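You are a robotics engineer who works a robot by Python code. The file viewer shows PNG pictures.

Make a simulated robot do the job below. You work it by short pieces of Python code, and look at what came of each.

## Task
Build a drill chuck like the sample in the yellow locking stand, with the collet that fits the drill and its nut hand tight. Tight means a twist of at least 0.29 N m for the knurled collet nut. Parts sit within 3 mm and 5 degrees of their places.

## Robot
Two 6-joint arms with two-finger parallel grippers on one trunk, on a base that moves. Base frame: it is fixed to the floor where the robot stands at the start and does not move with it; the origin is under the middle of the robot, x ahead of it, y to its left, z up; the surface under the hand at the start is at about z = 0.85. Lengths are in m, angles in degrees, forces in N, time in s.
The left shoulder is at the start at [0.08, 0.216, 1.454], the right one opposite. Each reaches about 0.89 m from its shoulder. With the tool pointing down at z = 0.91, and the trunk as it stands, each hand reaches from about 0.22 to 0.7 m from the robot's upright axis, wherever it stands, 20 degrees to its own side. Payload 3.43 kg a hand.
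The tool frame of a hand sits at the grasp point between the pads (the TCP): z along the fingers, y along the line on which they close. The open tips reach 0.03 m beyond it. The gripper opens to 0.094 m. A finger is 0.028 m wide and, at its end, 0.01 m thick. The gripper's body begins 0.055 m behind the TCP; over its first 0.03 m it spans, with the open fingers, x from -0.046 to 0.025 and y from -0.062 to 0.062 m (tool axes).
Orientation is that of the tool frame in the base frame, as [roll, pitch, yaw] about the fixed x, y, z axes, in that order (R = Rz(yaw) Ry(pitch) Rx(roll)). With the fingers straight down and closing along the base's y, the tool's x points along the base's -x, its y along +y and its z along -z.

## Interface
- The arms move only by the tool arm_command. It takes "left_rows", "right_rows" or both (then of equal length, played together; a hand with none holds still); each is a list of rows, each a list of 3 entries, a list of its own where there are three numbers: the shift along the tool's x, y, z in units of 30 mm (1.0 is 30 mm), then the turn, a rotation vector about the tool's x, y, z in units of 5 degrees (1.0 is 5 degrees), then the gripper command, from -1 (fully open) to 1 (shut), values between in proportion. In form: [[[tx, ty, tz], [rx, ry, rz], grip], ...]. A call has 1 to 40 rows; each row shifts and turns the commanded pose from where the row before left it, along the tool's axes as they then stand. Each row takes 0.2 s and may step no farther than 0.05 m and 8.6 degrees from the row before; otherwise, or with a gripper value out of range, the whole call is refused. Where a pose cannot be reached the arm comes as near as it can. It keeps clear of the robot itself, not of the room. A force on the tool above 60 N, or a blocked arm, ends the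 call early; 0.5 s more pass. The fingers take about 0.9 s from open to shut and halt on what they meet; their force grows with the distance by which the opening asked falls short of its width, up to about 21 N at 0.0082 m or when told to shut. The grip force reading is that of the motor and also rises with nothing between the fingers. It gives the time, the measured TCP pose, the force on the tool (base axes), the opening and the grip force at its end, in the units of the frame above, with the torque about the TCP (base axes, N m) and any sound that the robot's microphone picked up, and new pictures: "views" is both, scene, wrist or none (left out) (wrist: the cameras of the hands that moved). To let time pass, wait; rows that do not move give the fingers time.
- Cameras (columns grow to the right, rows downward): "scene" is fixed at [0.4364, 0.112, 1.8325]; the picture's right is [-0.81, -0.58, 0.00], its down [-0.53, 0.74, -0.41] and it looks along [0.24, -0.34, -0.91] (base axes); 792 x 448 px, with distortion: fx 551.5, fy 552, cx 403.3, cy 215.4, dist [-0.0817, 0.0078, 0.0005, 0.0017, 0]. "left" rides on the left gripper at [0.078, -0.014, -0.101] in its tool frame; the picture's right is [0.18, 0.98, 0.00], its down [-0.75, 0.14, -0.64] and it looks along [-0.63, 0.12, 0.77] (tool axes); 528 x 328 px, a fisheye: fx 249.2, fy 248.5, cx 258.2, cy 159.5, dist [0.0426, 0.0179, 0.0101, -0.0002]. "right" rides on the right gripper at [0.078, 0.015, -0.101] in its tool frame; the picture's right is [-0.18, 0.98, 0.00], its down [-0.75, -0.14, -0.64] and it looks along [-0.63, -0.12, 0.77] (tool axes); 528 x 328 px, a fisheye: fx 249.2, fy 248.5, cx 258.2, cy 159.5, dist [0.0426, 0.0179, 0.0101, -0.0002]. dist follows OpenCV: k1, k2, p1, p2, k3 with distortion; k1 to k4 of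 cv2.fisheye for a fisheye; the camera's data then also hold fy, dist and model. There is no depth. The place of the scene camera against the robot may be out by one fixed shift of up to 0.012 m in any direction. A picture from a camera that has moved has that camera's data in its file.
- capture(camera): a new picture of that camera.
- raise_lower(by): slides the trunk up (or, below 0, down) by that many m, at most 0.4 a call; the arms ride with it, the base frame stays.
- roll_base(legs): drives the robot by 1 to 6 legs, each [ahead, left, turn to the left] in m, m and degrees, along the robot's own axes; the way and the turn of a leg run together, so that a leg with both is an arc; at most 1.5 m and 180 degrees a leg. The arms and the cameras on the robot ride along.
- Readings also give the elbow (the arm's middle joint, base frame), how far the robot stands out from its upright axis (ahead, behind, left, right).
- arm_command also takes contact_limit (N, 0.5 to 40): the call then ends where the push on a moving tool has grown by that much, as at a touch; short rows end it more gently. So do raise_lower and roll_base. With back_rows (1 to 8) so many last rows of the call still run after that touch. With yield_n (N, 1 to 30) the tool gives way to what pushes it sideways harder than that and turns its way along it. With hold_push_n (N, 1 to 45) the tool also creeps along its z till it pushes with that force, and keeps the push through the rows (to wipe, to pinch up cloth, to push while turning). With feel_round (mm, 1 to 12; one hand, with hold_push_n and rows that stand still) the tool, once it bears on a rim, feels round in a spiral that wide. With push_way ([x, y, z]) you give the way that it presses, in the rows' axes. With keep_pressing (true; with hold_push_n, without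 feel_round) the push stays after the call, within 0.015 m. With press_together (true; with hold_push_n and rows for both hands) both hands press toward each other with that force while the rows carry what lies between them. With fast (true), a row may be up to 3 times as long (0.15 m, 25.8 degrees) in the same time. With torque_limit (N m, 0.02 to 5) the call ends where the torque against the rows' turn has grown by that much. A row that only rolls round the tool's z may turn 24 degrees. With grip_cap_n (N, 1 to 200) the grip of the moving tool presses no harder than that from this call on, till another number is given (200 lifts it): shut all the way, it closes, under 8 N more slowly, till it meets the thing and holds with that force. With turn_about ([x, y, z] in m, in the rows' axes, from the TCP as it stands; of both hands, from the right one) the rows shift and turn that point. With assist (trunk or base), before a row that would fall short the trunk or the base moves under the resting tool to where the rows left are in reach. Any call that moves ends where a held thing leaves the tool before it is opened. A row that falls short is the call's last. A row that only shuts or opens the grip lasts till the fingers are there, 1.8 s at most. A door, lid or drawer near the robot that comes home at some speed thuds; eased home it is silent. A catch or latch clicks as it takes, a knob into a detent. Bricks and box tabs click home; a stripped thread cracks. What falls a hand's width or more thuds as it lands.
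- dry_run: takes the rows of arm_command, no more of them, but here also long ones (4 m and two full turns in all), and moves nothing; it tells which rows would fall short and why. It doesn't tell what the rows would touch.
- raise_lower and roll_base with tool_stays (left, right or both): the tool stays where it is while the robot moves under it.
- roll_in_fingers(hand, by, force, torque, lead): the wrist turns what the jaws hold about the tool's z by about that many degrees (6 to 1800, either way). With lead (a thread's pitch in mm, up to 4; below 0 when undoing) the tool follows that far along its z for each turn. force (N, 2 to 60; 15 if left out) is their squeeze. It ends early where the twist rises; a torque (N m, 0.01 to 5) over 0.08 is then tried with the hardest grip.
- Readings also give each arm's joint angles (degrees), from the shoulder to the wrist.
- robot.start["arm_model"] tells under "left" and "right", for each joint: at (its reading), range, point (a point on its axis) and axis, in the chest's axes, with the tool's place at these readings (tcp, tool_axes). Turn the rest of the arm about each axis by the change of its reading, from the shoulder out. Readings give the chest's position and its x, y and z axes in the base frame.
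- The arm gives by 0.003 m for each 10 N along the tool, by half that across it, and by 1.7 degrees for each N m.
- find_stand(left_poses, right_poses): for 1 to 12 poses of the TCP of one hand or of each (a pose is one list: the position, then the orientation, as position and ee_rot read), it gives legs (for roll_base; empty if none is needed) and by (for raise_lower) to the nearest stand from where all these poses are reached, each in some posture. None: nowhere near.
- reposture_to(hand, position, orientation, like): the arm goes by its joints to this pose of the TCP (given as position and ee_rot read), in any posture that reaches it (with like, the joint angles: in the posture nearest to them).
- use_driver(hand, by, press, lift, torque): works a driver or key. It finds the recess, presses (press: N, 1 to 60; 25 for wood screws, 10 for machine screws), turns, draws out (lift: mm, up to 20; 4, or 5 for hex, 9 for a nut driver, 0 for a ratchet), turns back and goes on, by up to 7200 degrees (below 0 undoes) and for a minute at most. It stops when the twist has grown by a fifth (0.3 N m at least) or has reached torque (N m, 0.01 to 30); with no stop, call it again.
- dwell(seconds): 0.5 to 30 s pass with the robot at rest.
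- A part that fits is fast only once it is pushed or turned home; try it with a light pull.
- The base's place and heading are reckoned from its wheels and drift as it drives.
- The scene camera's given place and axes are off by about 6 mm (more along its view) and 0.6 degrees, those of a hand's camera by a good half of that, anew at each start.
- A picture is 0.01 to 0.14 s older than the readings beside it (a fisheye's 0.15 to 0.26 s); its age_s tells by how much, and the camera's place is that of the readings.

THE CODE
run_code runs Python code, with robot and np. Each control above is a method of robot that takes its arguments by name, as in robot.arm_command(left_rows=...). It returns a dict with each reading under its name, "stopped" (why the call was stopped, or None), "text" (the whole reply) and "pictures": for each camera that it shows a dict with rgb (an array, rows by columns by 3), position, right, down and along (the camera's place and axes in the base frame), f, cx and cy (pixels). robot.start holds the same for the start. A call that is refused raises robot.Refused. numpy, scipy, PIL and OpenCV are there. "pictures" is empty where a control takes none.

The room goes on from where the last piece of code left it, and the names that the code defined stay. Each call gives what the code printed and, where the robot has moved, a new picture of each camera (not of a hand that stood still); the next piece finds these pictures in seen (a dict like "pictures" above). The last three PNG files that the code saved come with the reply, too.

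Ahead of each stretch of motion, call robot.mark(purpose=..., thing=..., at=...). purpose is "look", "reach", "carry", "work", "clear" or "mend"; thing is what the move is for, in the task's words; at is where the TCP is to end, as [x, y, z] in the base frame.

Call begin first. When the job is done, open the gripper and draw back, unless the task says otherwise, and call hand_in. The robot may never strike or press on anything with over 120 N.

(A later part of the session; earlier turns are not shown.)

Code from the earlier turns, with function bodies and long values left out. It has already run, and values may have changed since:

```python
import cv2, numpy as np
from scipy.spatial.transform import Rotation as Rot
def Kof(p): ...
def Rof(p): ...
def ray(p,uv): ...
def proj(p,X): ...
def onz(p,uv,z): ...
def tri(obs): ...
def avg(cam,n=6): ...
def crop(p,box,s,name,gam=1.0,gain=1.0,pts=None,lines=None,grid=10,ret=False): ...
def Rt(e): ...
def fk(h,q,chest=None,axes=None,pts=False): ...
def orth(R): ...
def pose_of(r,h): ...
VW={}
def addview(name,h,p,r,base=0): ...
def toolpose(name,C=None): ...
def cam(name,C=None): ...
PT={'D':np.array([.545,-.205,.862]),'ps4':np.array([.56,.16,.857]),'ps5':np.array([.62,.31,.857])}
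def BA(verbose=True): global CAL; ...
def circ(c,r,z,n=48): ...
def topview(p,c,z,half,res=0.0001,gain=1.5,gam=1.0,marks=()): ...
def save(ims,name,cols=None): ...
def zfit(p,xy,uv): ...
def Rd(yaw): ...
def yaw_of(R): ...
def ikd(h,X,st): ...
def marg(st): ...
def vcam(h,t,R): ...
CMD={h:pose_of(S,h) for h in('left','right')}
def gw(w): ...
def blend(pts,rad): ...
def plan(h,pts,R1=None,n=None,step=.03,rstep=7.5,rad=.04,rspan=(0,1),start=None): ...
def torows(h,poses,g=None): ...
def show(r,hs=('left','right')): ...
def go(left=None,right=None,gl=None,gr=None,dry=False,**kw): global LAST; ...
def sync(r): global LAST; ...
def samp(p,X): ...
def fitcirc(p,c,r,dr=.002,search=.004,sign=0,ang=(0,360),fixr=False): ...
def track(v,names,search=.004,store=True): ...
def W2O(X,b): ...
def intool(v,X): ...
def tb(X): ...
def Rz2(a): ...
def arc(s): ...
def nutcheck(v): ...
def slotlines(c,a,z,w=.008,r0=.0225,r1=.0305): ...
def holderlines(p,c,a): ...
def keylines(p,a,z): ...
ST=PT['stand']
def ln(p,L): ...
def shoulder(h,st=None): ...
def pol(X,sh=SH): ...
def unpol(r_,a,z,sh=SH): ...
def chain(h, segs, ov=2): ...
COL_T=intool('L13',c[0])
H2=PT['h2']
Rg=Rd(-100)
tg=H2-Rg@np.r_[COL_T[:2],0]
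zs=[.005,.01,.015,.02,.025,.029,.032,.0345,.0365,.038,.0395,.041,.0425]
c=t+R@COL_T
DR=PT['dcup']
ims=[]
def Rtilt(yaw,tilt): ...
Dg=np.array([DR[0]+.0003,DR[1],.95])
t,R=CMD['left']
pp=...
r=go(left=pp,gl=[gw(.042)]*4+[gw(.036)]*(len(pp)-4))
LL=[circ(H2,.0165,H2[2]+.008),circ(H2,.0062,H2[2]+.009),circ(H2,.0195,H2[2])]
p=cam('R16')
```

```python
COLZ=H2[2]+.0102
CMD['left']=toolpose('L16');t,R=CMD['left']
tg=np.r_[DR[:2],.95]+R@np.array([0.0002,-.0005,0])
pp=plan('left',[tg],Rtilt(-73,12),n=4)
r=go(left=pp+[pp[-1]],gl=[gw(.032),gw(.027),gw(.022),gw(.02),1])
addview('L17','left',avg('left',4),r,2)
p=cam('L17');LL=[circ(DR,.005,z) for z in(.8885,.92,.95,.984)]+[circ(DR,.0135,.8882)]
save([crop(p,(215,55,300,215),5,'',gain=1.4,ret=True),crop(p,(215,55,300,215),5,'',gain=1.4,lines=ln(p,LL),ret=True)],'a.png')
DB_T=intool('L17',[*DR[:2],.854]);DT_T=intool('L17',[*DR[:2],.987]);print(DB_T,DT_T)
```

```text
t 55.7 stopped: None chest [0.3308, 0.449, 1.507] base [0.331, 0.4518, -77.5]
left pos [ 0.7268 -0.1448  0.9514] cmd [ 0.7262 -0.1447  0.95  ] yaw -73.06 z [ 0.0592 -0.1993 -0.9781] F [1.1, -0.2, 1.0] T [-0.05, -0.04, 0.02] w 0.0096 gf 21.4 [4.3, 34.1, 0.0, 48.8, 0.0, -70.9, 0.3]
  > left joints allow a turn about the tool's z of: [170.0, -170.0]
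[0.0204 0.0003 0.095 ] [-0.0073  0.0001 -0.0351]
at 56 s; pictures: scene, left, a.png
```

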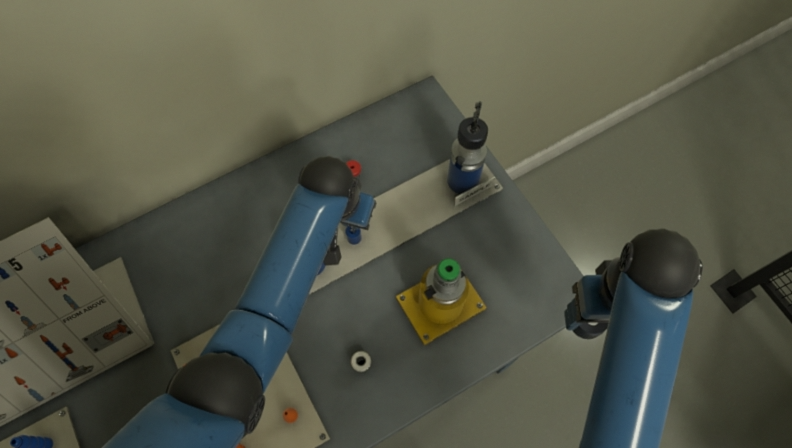

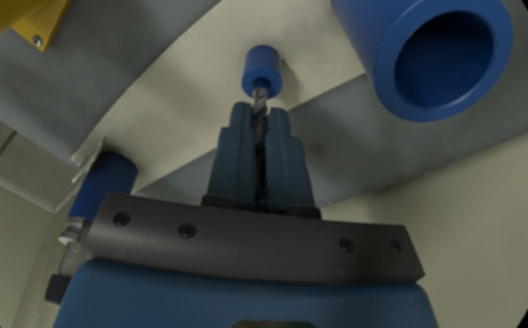

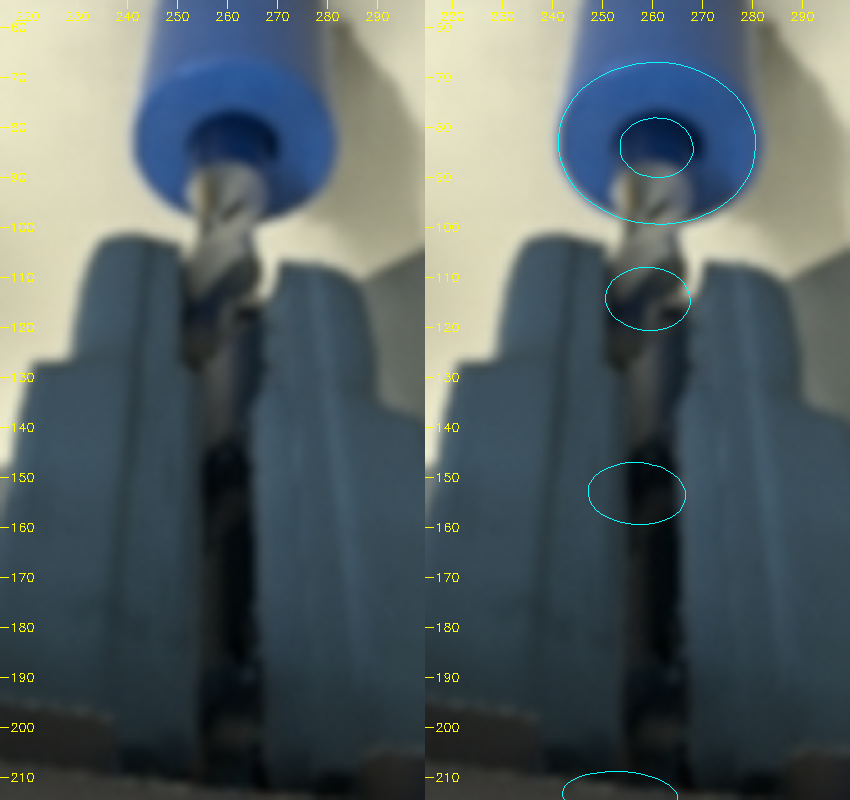

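```python
DB_T[1]=0;DT_T[1]=0
CMD['left']=toolpose('L17');t,R=CMD['left'];Rg=Rtilt(-94,12)
tg=np.r_[H2[:2],COLZ+.006]-Rg@DB_T
robot.mark(purpose='carry',thing='drill',at=[tg[0],tg[1],1.087])
pp=chain('left',[([[t[0],t[1],1.125],[tg[0]+.06,tg[1]-.003,1.159],[tg[0],tg[1],1.159]],Rg,dict(step=.032,rad=[.09,.04],rspan=(.3,.95))),([tg],None,dict(n=3))],ov=1)
go(left=pp,dry=True)
r=go(left=pp,gl=1)
def drillshow(n,r):
    addview('L%d'%n,'left',avg('left',4),r,2);addview('R%d'%n,'right',avg('right',4),r,2)
    t,R=toolpose('L%d'%n);b=t+R@DB_T;tp=t+R@DT_T;print('bottom-collet',b-np.r_[H2[:2],COLZ],'axis',(tp-b)/.133)
    m_=b+(tp-b)*.3
    LL=[circ(b,.005,b[2]),circ(m_,.005,m_[2]),circ(H2,.0062,COLZ),circ(H2,.016,COLZ-.002),circ(H2,.0195,H2[2])]
    p=cam('L%d'%n);save([crop(p,(230,35,295,115),10,'',gain=1.4,ret=True),crop(p,(230,35,295,115),10,'',gain=1.4,lines=ln(p,LL),ret=True)],'a.png')
    p=cam('R12');p['rgb']=VW['R%d'%n]['p']['rgb'];save([crop(p,(442,135,512,205),11,'',gain=1.2,ret=True),crop(p,(442,135,512,205),11,'',gain=1.2,lines=ln(p,LL),ret=True)],'b.png')
drillshow(18,r)
```

```text
every row is in reach
t 59.4 stopped: None chest [0.3307, 0.4488, 1.5069] base [0.331, 0.4518, -77.5]
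left pos [ 0.5212 -0.1317  1.1433] cmd [ 0.5221 -0.1301  1.1451] yaw -93.91 z [-0.0097 -0.2034 -0.979 ] F [0.9, -0.5, -0.3] T [-0.01, 0.02, -0.03] w 0.0095 gf 21.3 [-16.3, 30.6, 0.0, 90.0, -0.3, -108.8, -0.1]
  > left joints allow a turn about the tool's z of: [170.0, -170.0]
bottom-collet [-0.0005 -0.0016  0.004 ] axis [-0.0042 -0.0026  1.    ]
at 59 s; pictures: scene, left, a.png, b.png
```

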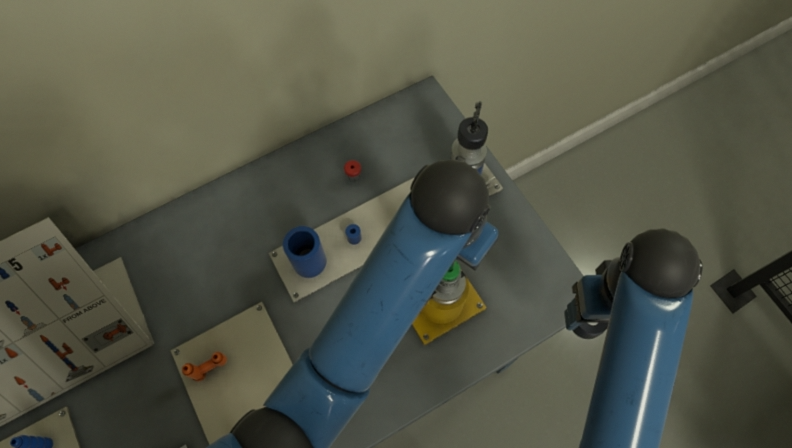

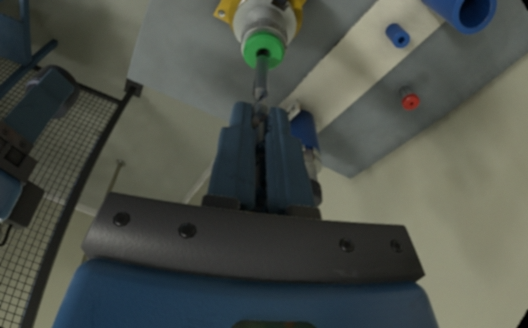

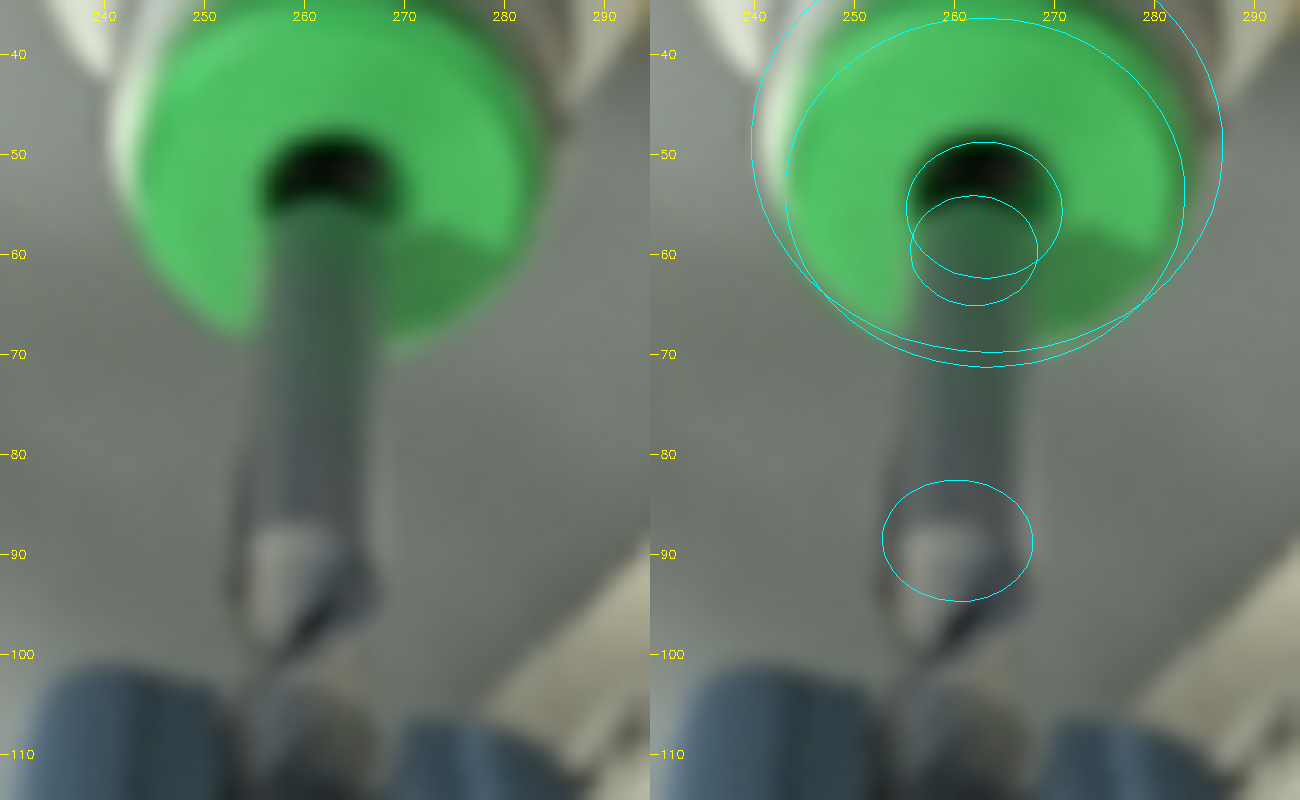

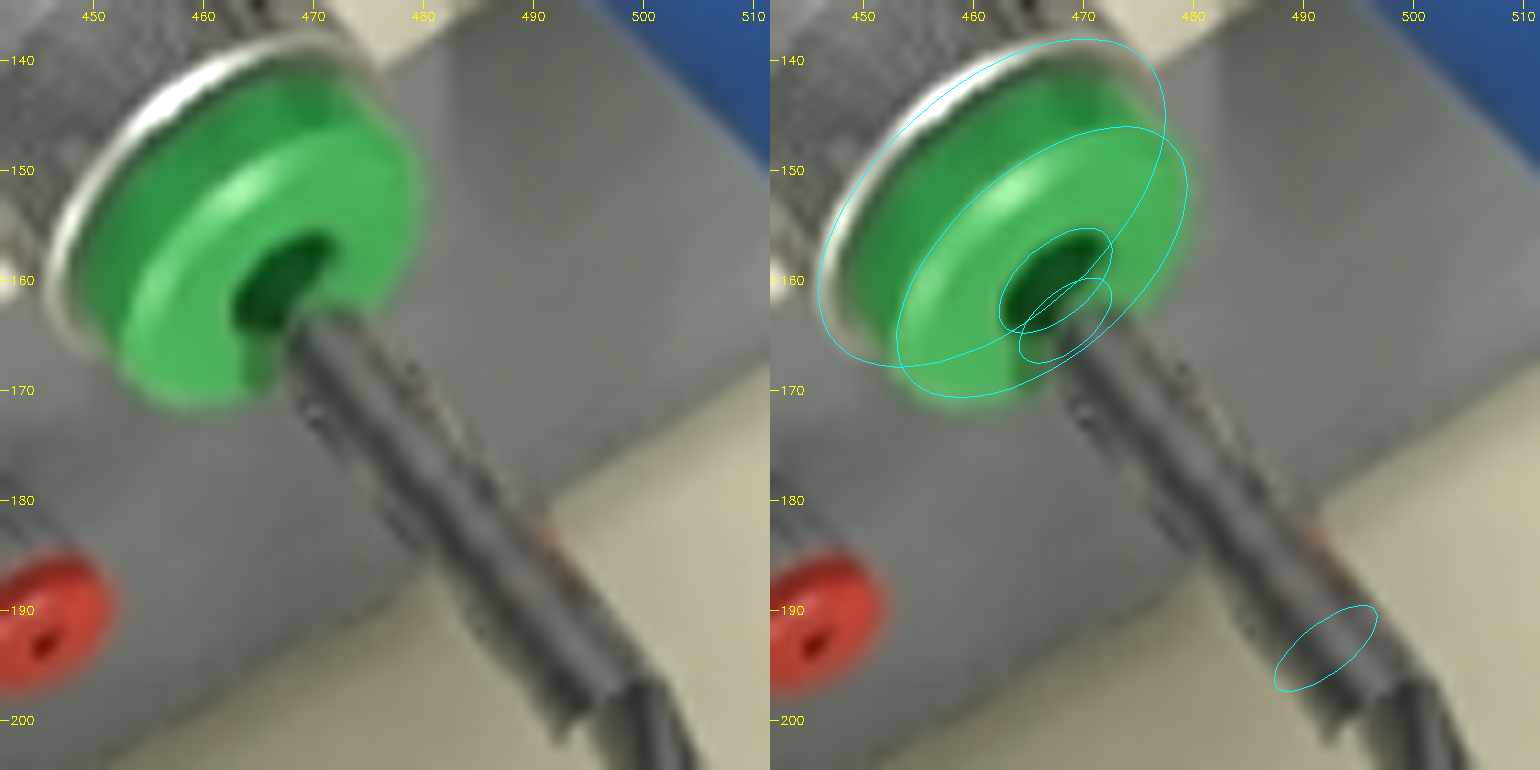

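```python
def sideview(p,c,z0,z1,half=.025,res=.0001,gain=1.3,vl=(.005,),hl=()):
    d=np.array(c[:2])-p['position'][:2];d/=np.linalg.norm(d);e=np.array([d[1],-d[0]])  # e: to the right as seen
    xs=np.arange(-half,half,res)+res/2;zs=np.arange(z1,z0,-res);Xs,Zs=np.meshgrid(xs,zs)
    uv=proj(p,np.c_[c[0]+Xs.ravel()*e[0],c[1]+Xs.ravel()*e[1],Zs.ravel()]).astype(np.float32)
    im=cv2.remap(p['rgb'].astype(np.float32),uv[:,0].reshape(Xs.shape),uv[:,1].reshape(Xs.shape),cv2.INTER_CUBIC)
    im=np.clip(im*gain,0,255).astype(np.uint8).copy();n=len(xs)
    for v in vl:
        for s in(-1,1):
            x=int(round(n/2+s*v/res))
            for y in range(0,len(zs),20):im[y:y+5,x]=(0,255,255)
    for z in hl:
        y=int(round((z1-z)/res))
        if 0<=y<len(zs):im[y,::3]=(255,0,255);cv2.putText(im,'%.4f'%z,(2,y-3),0,.4,(255,255,0),1)
    cv2.putText(im,'right=%s'%np.round(e,2),(3,14),0,.5,(255,255,0),1)
    return im
pR=cam('R12');pR['rgb']=VW['R18']['p']['rgb']
save([sideview(cam('L18'),H2,1.015,1.10,vl=(.005,.016)),sideview(pR,H2,1.015,1.10,vl=(.005,.016))],'a.png')
```

```text
at 59 s; pictures: a.png
```

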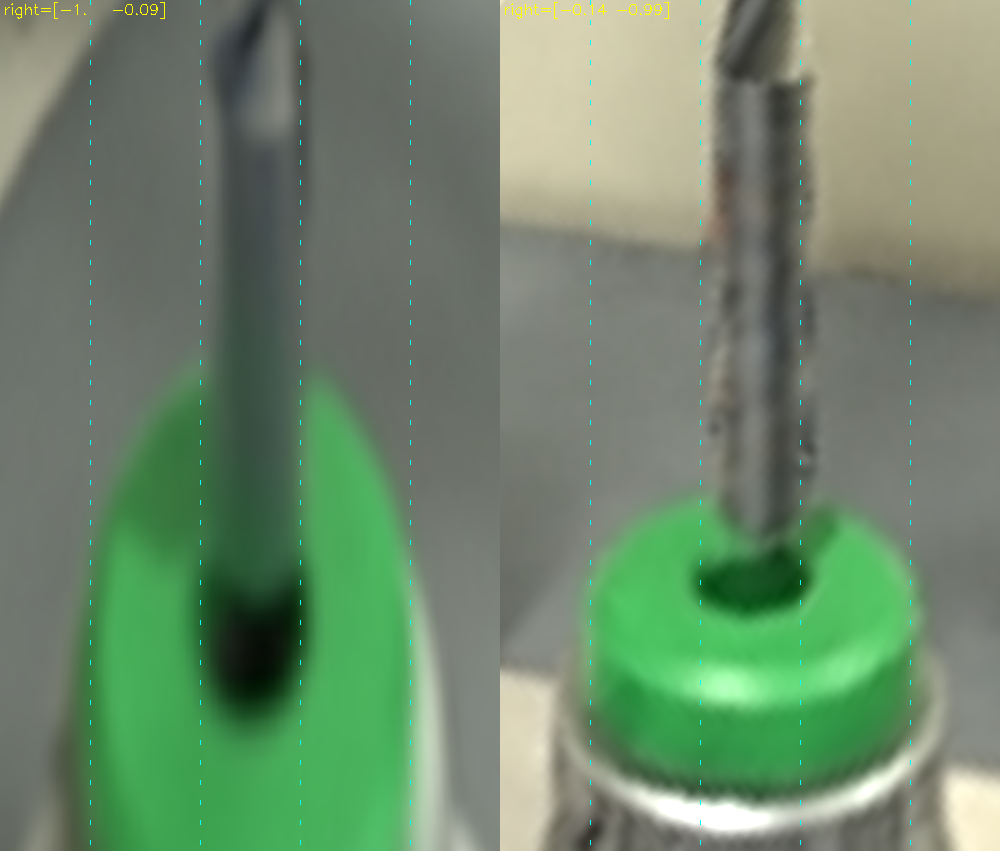

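```python
CMD['left']=toolpose('L18');t18,R18=CMD['left'];Z18=t18[2]
zs=[.001,.002,.0035,.005,.007,.009,.012,.016,.021,.026,.031,.036,.041,.046,.05,.053,.055,.057,.059,.061,.063,.065]
pp=[(t18+[.0006,.0012,-z],R18) for z in zs]
r=go(left=pp,gl=1,contact_limit=5)
drillshow(19,r)
```

```text
t 64.2 stopped: stopped in row 21 (left hand): the force on the tool changed by as much as was asked; the commanded pose now lies on the row's line, as far along as the tool got chest [0.3307, 0.4495, 1.5064] base [0.331, 0.4517, -77.5]
left pos [ 0.5218 -0.131   1.0855] cmd [ 0.5218 -0.131   1.0855] yaw -93.94 z [-0.0088 -0.2042 -0.9789] F [-0.5, -0.1, -0.7] T [0.01, 0.03, 0.0] w 0.0095 gf 21.6 [-16.3, 27.4, 0.0, 84.6, -0.3, -100.1, -0.1]
  > left joints allow a turn about the tool's z of: [170.0, -170.0]
  > stopped in row 21 (left hand): the force on the tool changed by as much as was asked; the commanded pose now lies on the row's line, as far along as the tool got
bottom-collet [ 0.0001 -0.0007 -0.0541] axis [-0.005  -0.0037  1.    ]
at 64 s; pictures: scene, left, a.png, b.png
```

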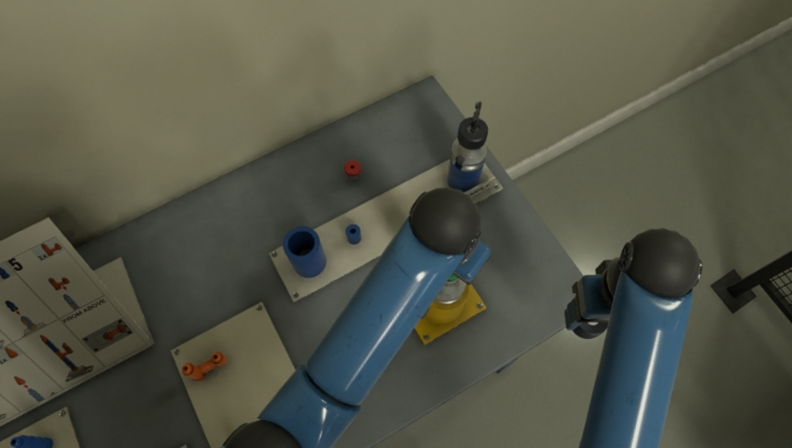

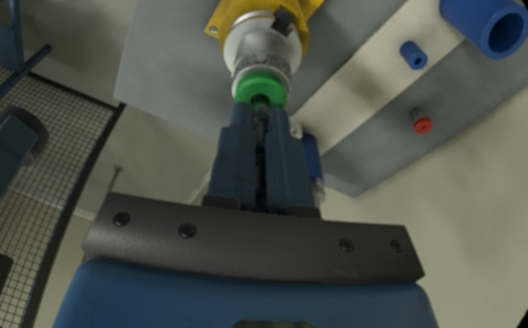

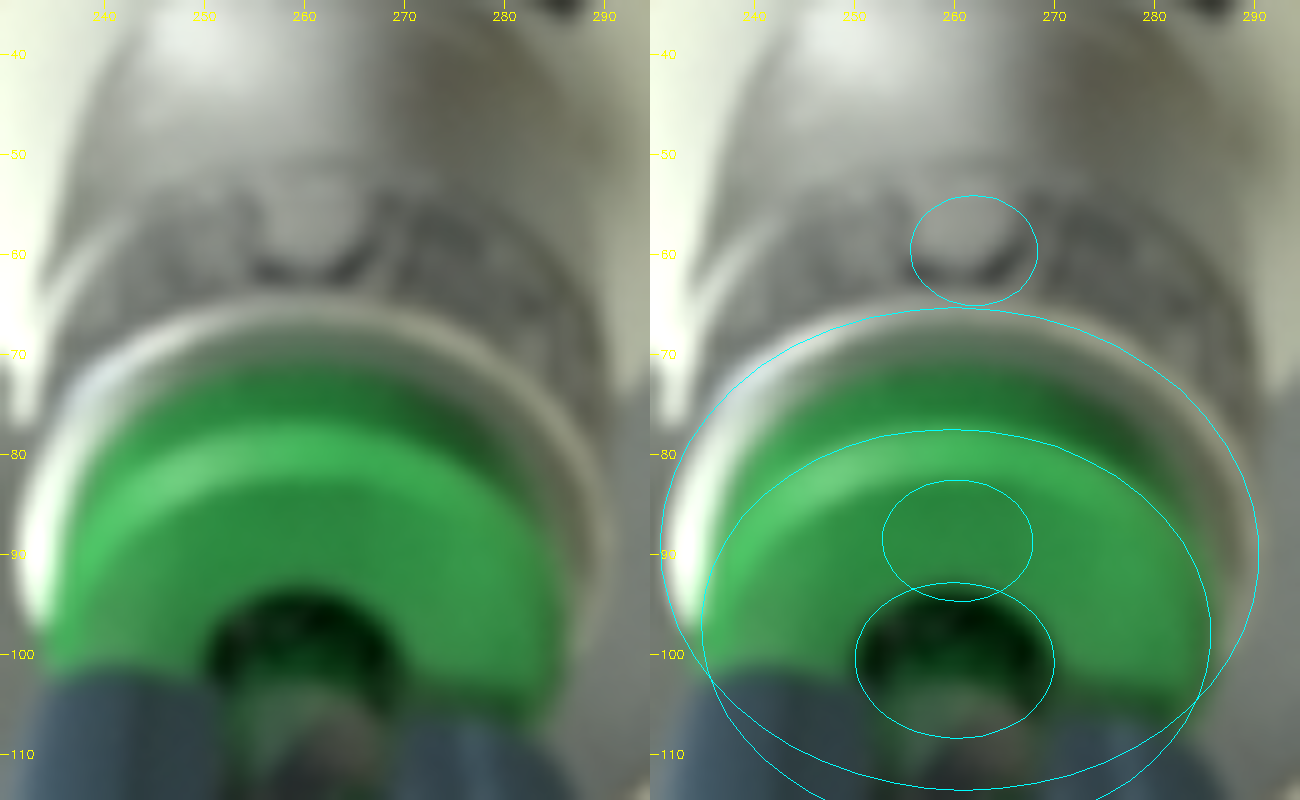

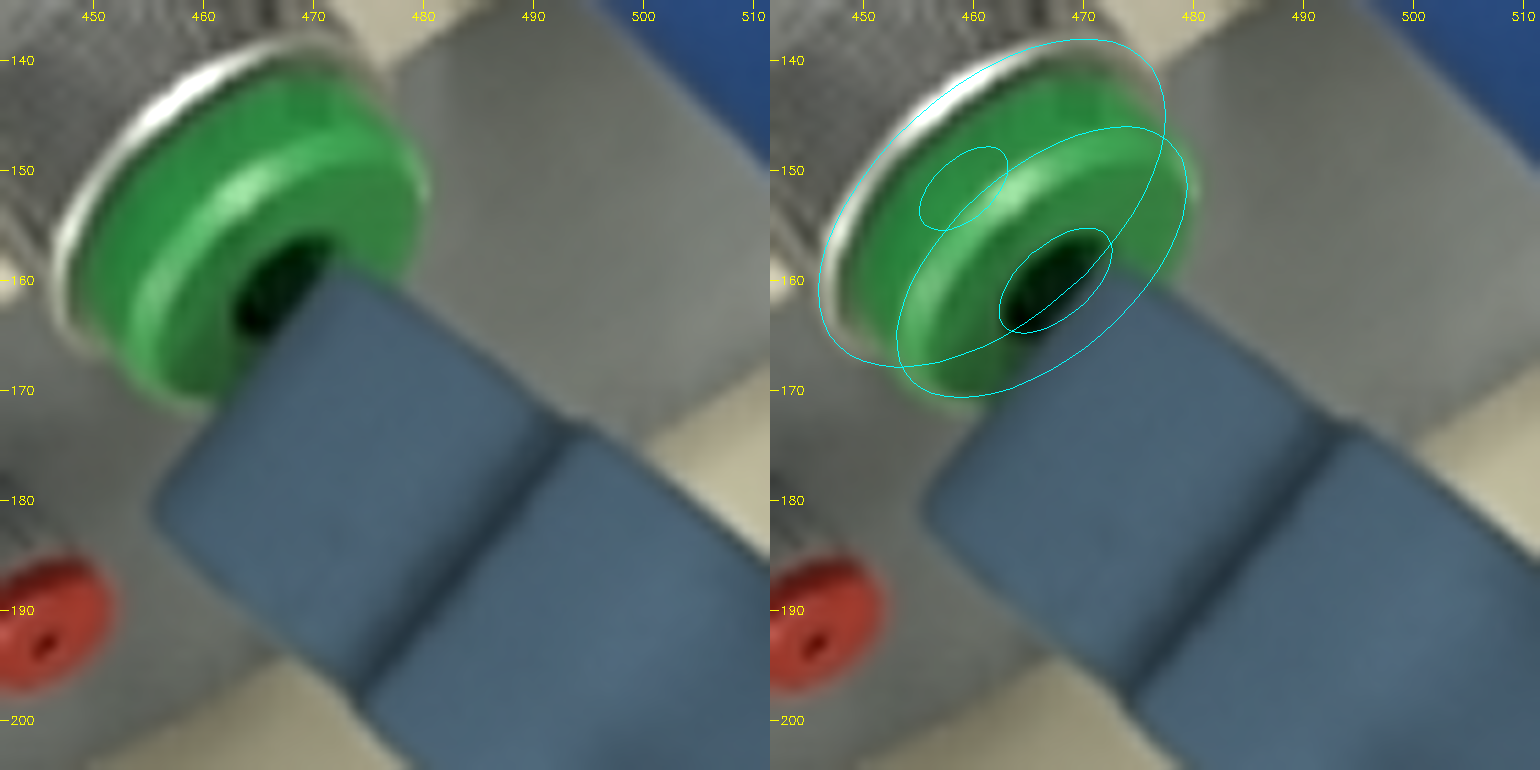

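```python
t,R=CMD['left'];park=np.array([.765,-.075,1.125])
print(proj(vcam('left',park,R),[[*H2[:2],z] for z in(.96,1.03,1.06,1.12)]))
robot.mark(purpose='clear',thing='drill',at=park.tolist())
r=go(left=[CMD['left']],gl=gw(.034))
pp=chain('left',[([[t[0],t[1],1.168]],None,dict(step=.022)),([unpol(.545,-80,1.16),park],None,dict(step=.035,rad=.08))],ov=1)
go(left=pp,dry=True)
r=go(left=pp)
addview('L20','left',avg('left',4),r,2);addview('R20','right',avg('right',4),r,2)
pR=cam('R12');pR['rgb']=VW['R20']['p']['rgb']
save([sideview(cam('L20'),H2,1.01,1.135,res=.000125,vl=(.005,.0195),hl=(H2[2],COLZ,1.122)),sideview(pR,H2,1.01,1.135,res=.000125,vl=(.005,.0195),hl=(H2[2],COLZ,1.122)),sideview(cam('R1'),PT['sample'],1.002,1.127,half=.03,res=.000125,vl=(.005,.025),hl=(1.024,1.04,1.114))],'a.png')
p=cam('R20');t,R=toolpose('R20')
def tcirc(t,R,c,r_,dz):return (circ(c,r_,c[2]+dz))@R.T+t
NT=np.array([-.0022,-.0003,.0203])
save([crop(p,(205,65,310,170),7,'',gain=1.6,ret=True),crop(p,(205,65,310,170),7,'',gain=1.6,ret=True,lines=ln(p,[tcirc(t,R,NT,a,b) for a,b in[(.0107,0),(.0107,.009),(.023,0),(.025,.003),(.025,.028)]]))],'b.png')
```

```text
[[ 69.2603  65.8633]
 [ 37.8207 100.5486]
 [ 22.5246 119.1891]
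 [-11.0186 164.771 ]]
t 64.9 stopped: None chest [0.3303, 0.4499, 1.5064] base [0.331, 0.4518, -77.5]
left pos [ 0.5212 -0.1308  1.085 ] cmd [ 0.5218 -0.131   1.0855] yaw -93.89 z [-0.0087 -0.2043 -0.9789] F [-0.6, -0.6, -0.4] T [-0.04, -0.02, 0.01] w 0.0341 gf 0.0 [-16.3, 27.4, 0.0, 84.5, -0.3, -100.0, 0.0]
  > left_mean force: [0.57, 0.0, 0.16]
  > right_mean force: [0.13, 0.23, -1.64]
  > left joints allow a turn about the tool's z of: [170.0, -170.0]
every row is in reach
t 68.1 stopped: None chest [0.329, 0.4492, 1.5067] base [0.331, 0.4518, -77.5]
left pos [ 0.7643 -0.0744  1.1232] cmd [ 0.765 -0.075  1.125] yaw -93.89 z [-0.0106 -0.203  -0.9791] F [0.1, 0.3, 0.1] T [-0.01, 0.0, 0.02] w 0.0341 gf 0.0 [12.6, 27.6, 0.0, 91.4, 5.8, -108.5, -26.5]
  > left joints allow a turn about the tool's z of: [140.0, -190.0]
at 68 s; pictures: scene, left, a.png, b.png
```

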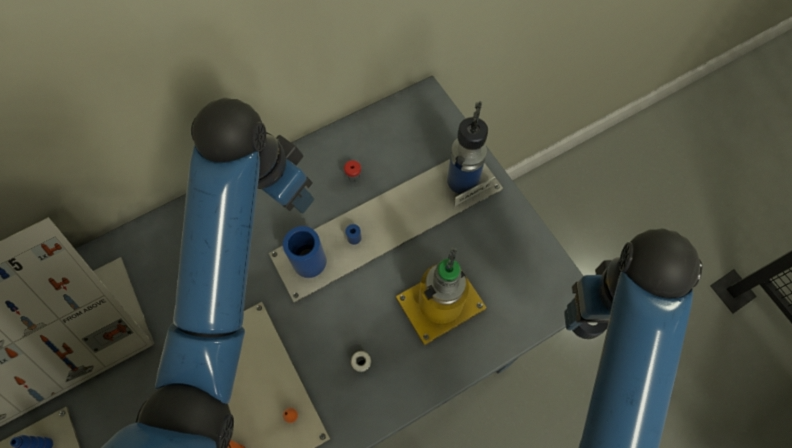

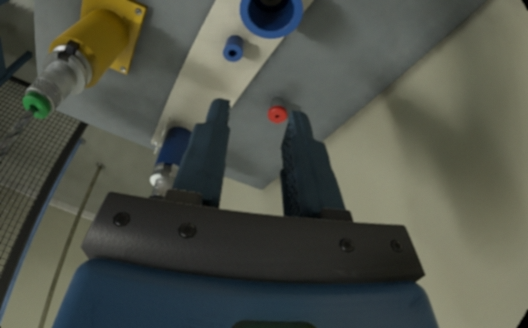

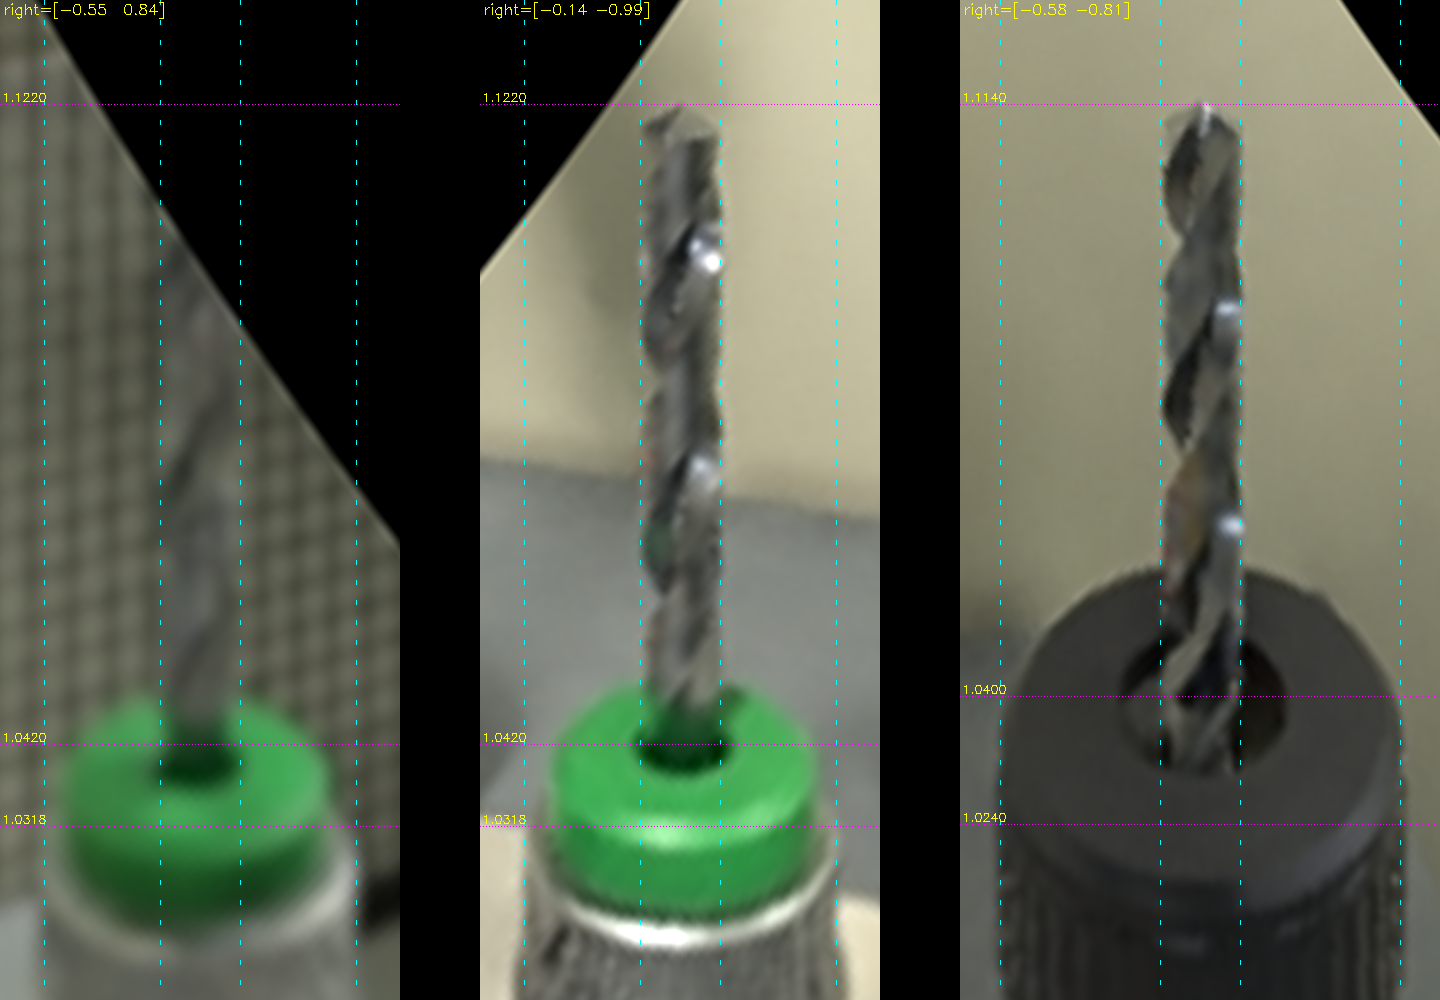

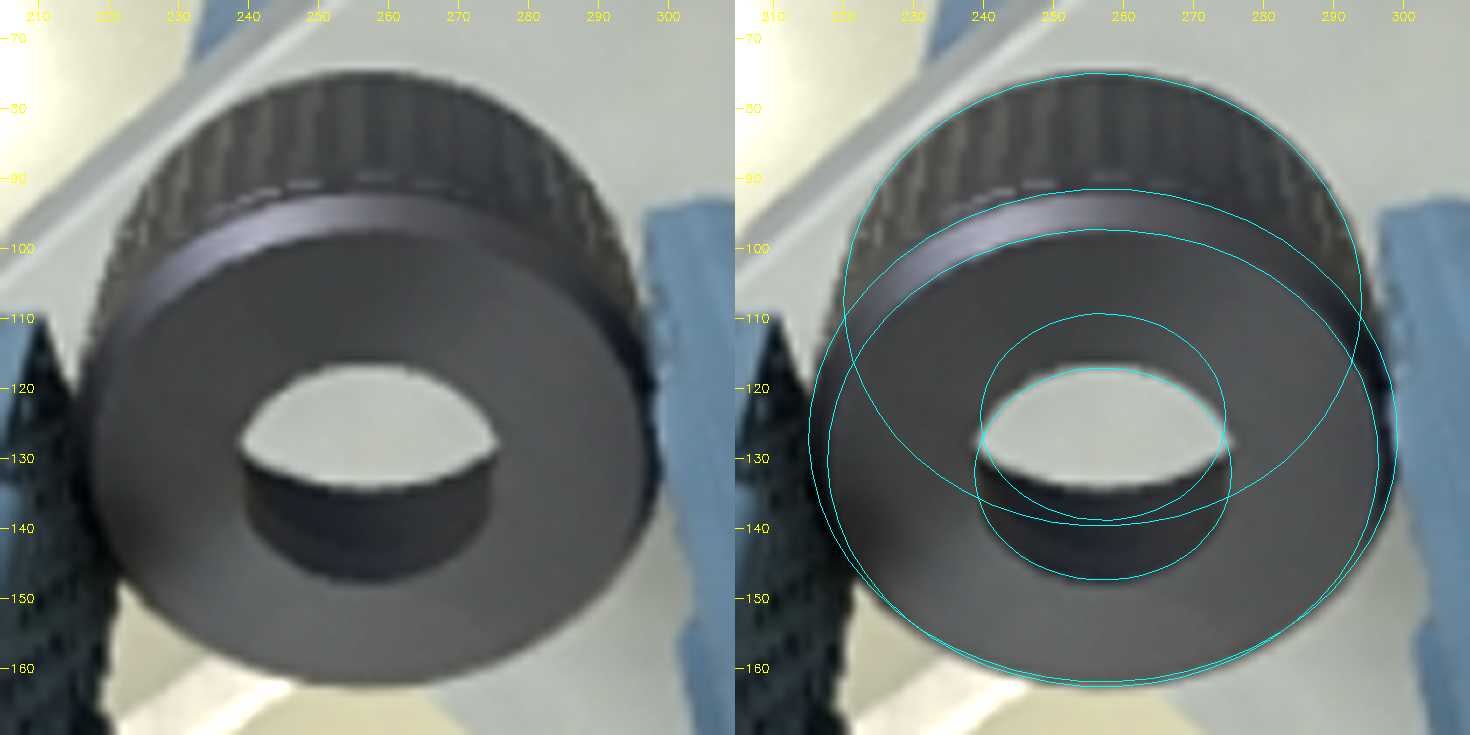

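```python
CMD['right']=toolpose('R20');t,R=CMD['right'];SR=shoulder('right')
NT=np.array([-.0018,-.0002,.020])
Rg=Rd(100);tg=H2-Rg@np.r_[NT[:2],0];print(pol(t,SR),pol(tg,SR))
rr,ar=pol(tg,SR)
robot.mark(purpose='carry',thing='knurled collet nut',at=[tg[0],tg[1],1.078])
pp=chain('right',[([unpol(rr+.006,ar-9,1.181,SR),[tg[0],tg[1],1.182]],Rd(55),dict(n=17,rad=.06)),([[tg[0],tg[1],1.094]],Rg,dict(n=9))],ov=2)
print(np.array([np.r_[q[0]+q[1]@NT-[H2[0],H2[1],.028],yaw_of(q[1])] for q in pp[8:]]))
rows=torows('right',pp);print(max(np.linalg.norm(x[1])*5 for x in rows))
go(right=pp,dry=True)
```

```text
(np.float64(0.5238962445643618), np.float64(-70.48519573162669)) (np.float64(0.5968350738776164), np.float64(-49.85123140934524))
[[ -0.0958  -0.0547   1.1146   3.7033]
 [ -0.0792  -0.0519   1.1222  11.8153]
 [ -0.0627  -0.0462   1.1278  19.9274]
 [ -0.0466  -0.0381   1.1316  28.0394]
 [ -0.0315  -0.0278   1.1334  36.1514]
 [ -0.0173  -0.0161   1.1337  44.2635]
 [ -0.0069  -0.0074   1.1339  50.2282]
 [ -0.0008  -0.0021   1.1306  55.5378]
 [  0.0011  -0.0003   1.1205  61.9231]
 [  0.001   -0.0002   1.1083  68.1538]
 [  0.0008  -0.0001   1.0961  74.3846]
 [  0.0006  -0.0001   1.0839  80.6154]
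 [  0.0004  -0.       1.0717  86.8462]
 [  0.0002   0.       1.0595  93.0769]
 [  0.0001   0.       1.0494  98.2692]
 [  0.       0.       1.046  100.    ]]
8.112045772505422
every row is in reach
at 68 s; pictures: scene
```

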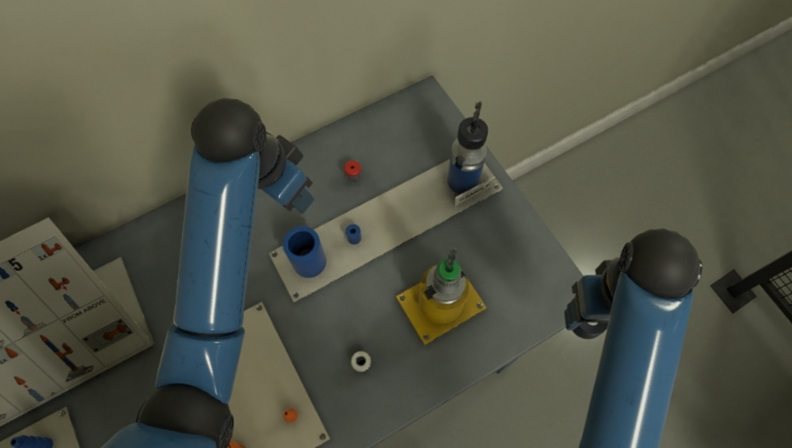

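```python
r=go(right=pp,gr=1)
def nutshow(n,r):
    addview('L%d'%n,'left',avg('left',4),r,2);addview('R%d'%n,'right',avg('right',4),r,2)
    t,R=toolpose('R%d'%n);c=t+R@NT;print('nut top - holder top',c-H2,'bottom',t+R@(NT+[0,0,.028])-H2)
    p=cam('R%d'%n);LL=[tcirc(t,R,NT,a,b) for a,b in[(.0107,0),(.025,.003),(.025,.028)]]+[circ(H2,.0195,H2[2]),circ(H2,.021,H2[2]-.016),circ(H2,.0315,H2[2]-.051),circ(H2,.0405,ST[2])]
    save([crop(p,(205,20,310,205),5,'',gain=1.5,ret=True),crop(p,(205,20,310,205),5,'',gain=1.5,ret=True,lines=ln(p,LL))],'a.png')
    pL=cam('L20');pL['rgb']=VW['L%d'%n]['p']['rgb']
    save([sideview(pL,H2,.97,1.095,half=.04,res=.000125,vl=(.0195,.025),hl=(H2[2],1.0473,c[2]),gain=1.6),sideview(p,H2,.95,1.075,half=.04,res=.000125,vl=(.0195,.025),gain=1.6)],'b.png')
nutshow(21,r)
```

```text
t 73.3 stopped: None chest [0.329, 0.4492, 1.5067] base [0.331, 0.4518, -77.5]
right pos [ 0.5228 -0.1308  1.0943] cmd [ 0.5222 -0.1318  1.094 ] yaw 99.69 z [ 0.0011  0.0025 -1.    ] F [-0.2, -1.0, -1.2] T [-0.02, 0.02, 0.0] w 0.0501 gf 21.4 [-27.9, 44.3, 0.0, 57.0, 0.1, -101.3, -149.4]
  > right joints allow a turn about the tool's z of: [320.0, -20.0]
nut top - holder top [0.0009 0.0011 0.0425] bottom [0.001  0.0012 0.0145]
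at 73 s; pictures: scene, right, a.png, b.png
```

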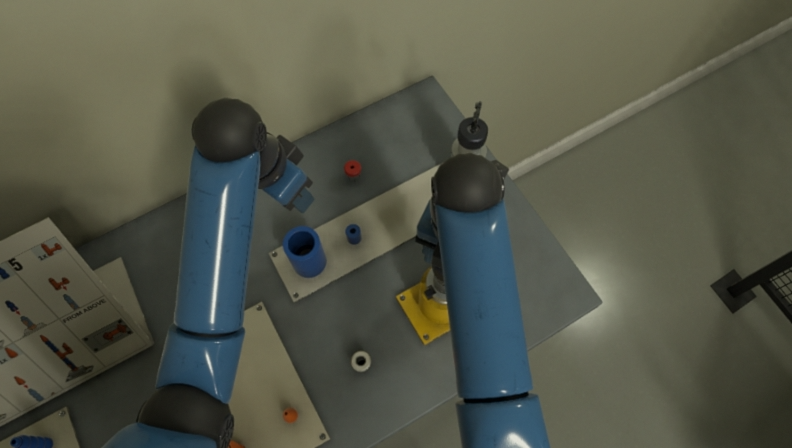

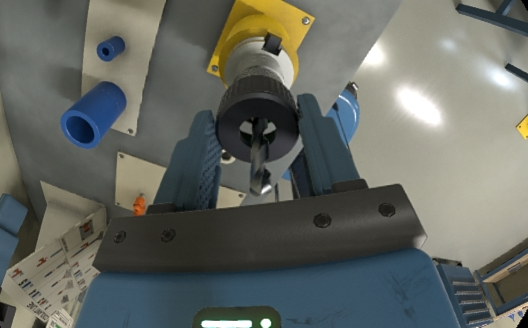

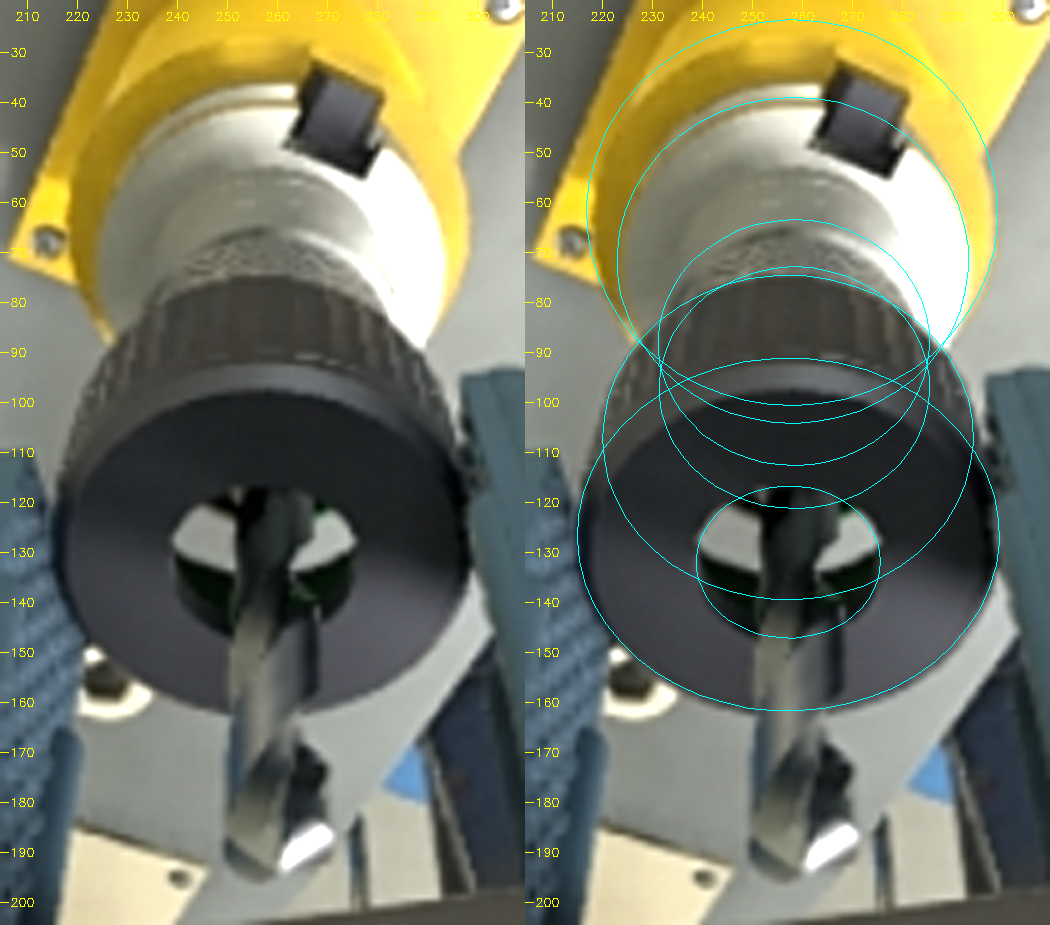

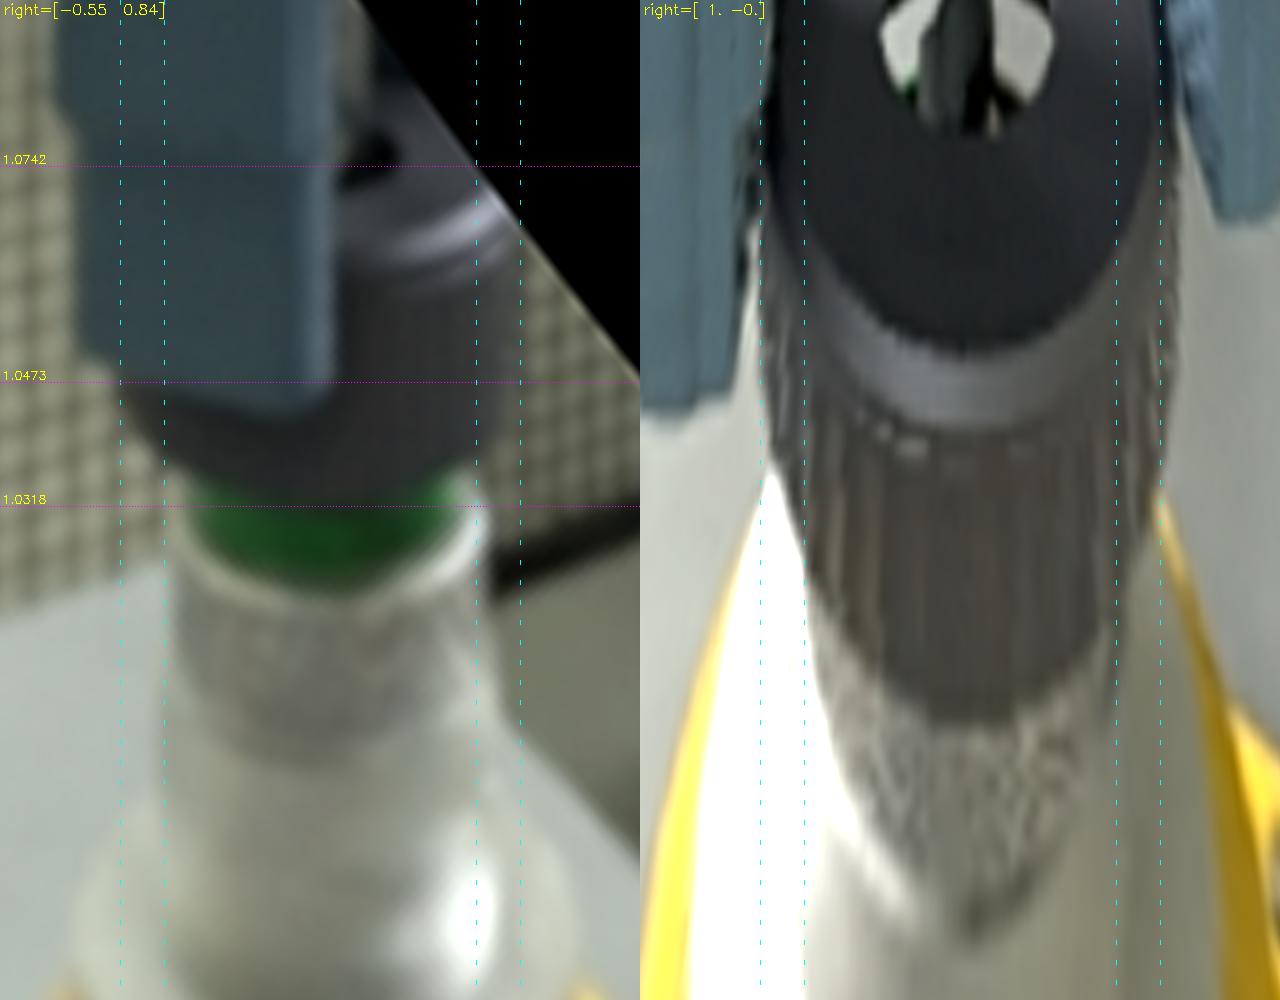

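```python
CMD['right']=toolpose('R21');t,R=CMD['right']
zs=[.003,.007,.011,.0135,.015,.0165,.018,.0195,.021,.0225,.024,.0255]
pp=[(t+[-.0007,-.0004,-z],Rd(99.8)) for z in zs]
r=go(right=pp,gr=1,contact_limit=4)
nutshow(22,r)
```

```text
t 76.0 stopped: stopped in row 11 (right hand): the force on the tool changed by as much as was asked; the commanded pose now lies on the row's line, as far along as the tool got chest [0.3293, 0.4497, 1.5067] base [0.331, 0.4518, -77.5]
right pos [ 0.5212 -0.1316  1.073 ] cmd [ 0.5212 -0.1316  1.073 ] yaw 100.21 z [ 0.0026  0.0063 -1.    ] F [1.3, 2.1, -2.5] T [0.07, -0.02, 0.02] w 0.05 gf 20.6 [-27.6, 44.2, 0.0, 53.4, 0.4, -97.8, -150.2]
  > right joints allow a turn about the tool's z of: [320.0, -20.0]
  > stopped in row 11 (right hand): the force on the tool changed by as much as was asked; the commanded pose now lies on the row's line, as far along as the tool got
nut top - holder top [-0.0007  0.0004  0.0211] bottom [-0.0006  0.0006 -0.0069]
at 76 s; pictures: scene, right, a.png, b.png
```

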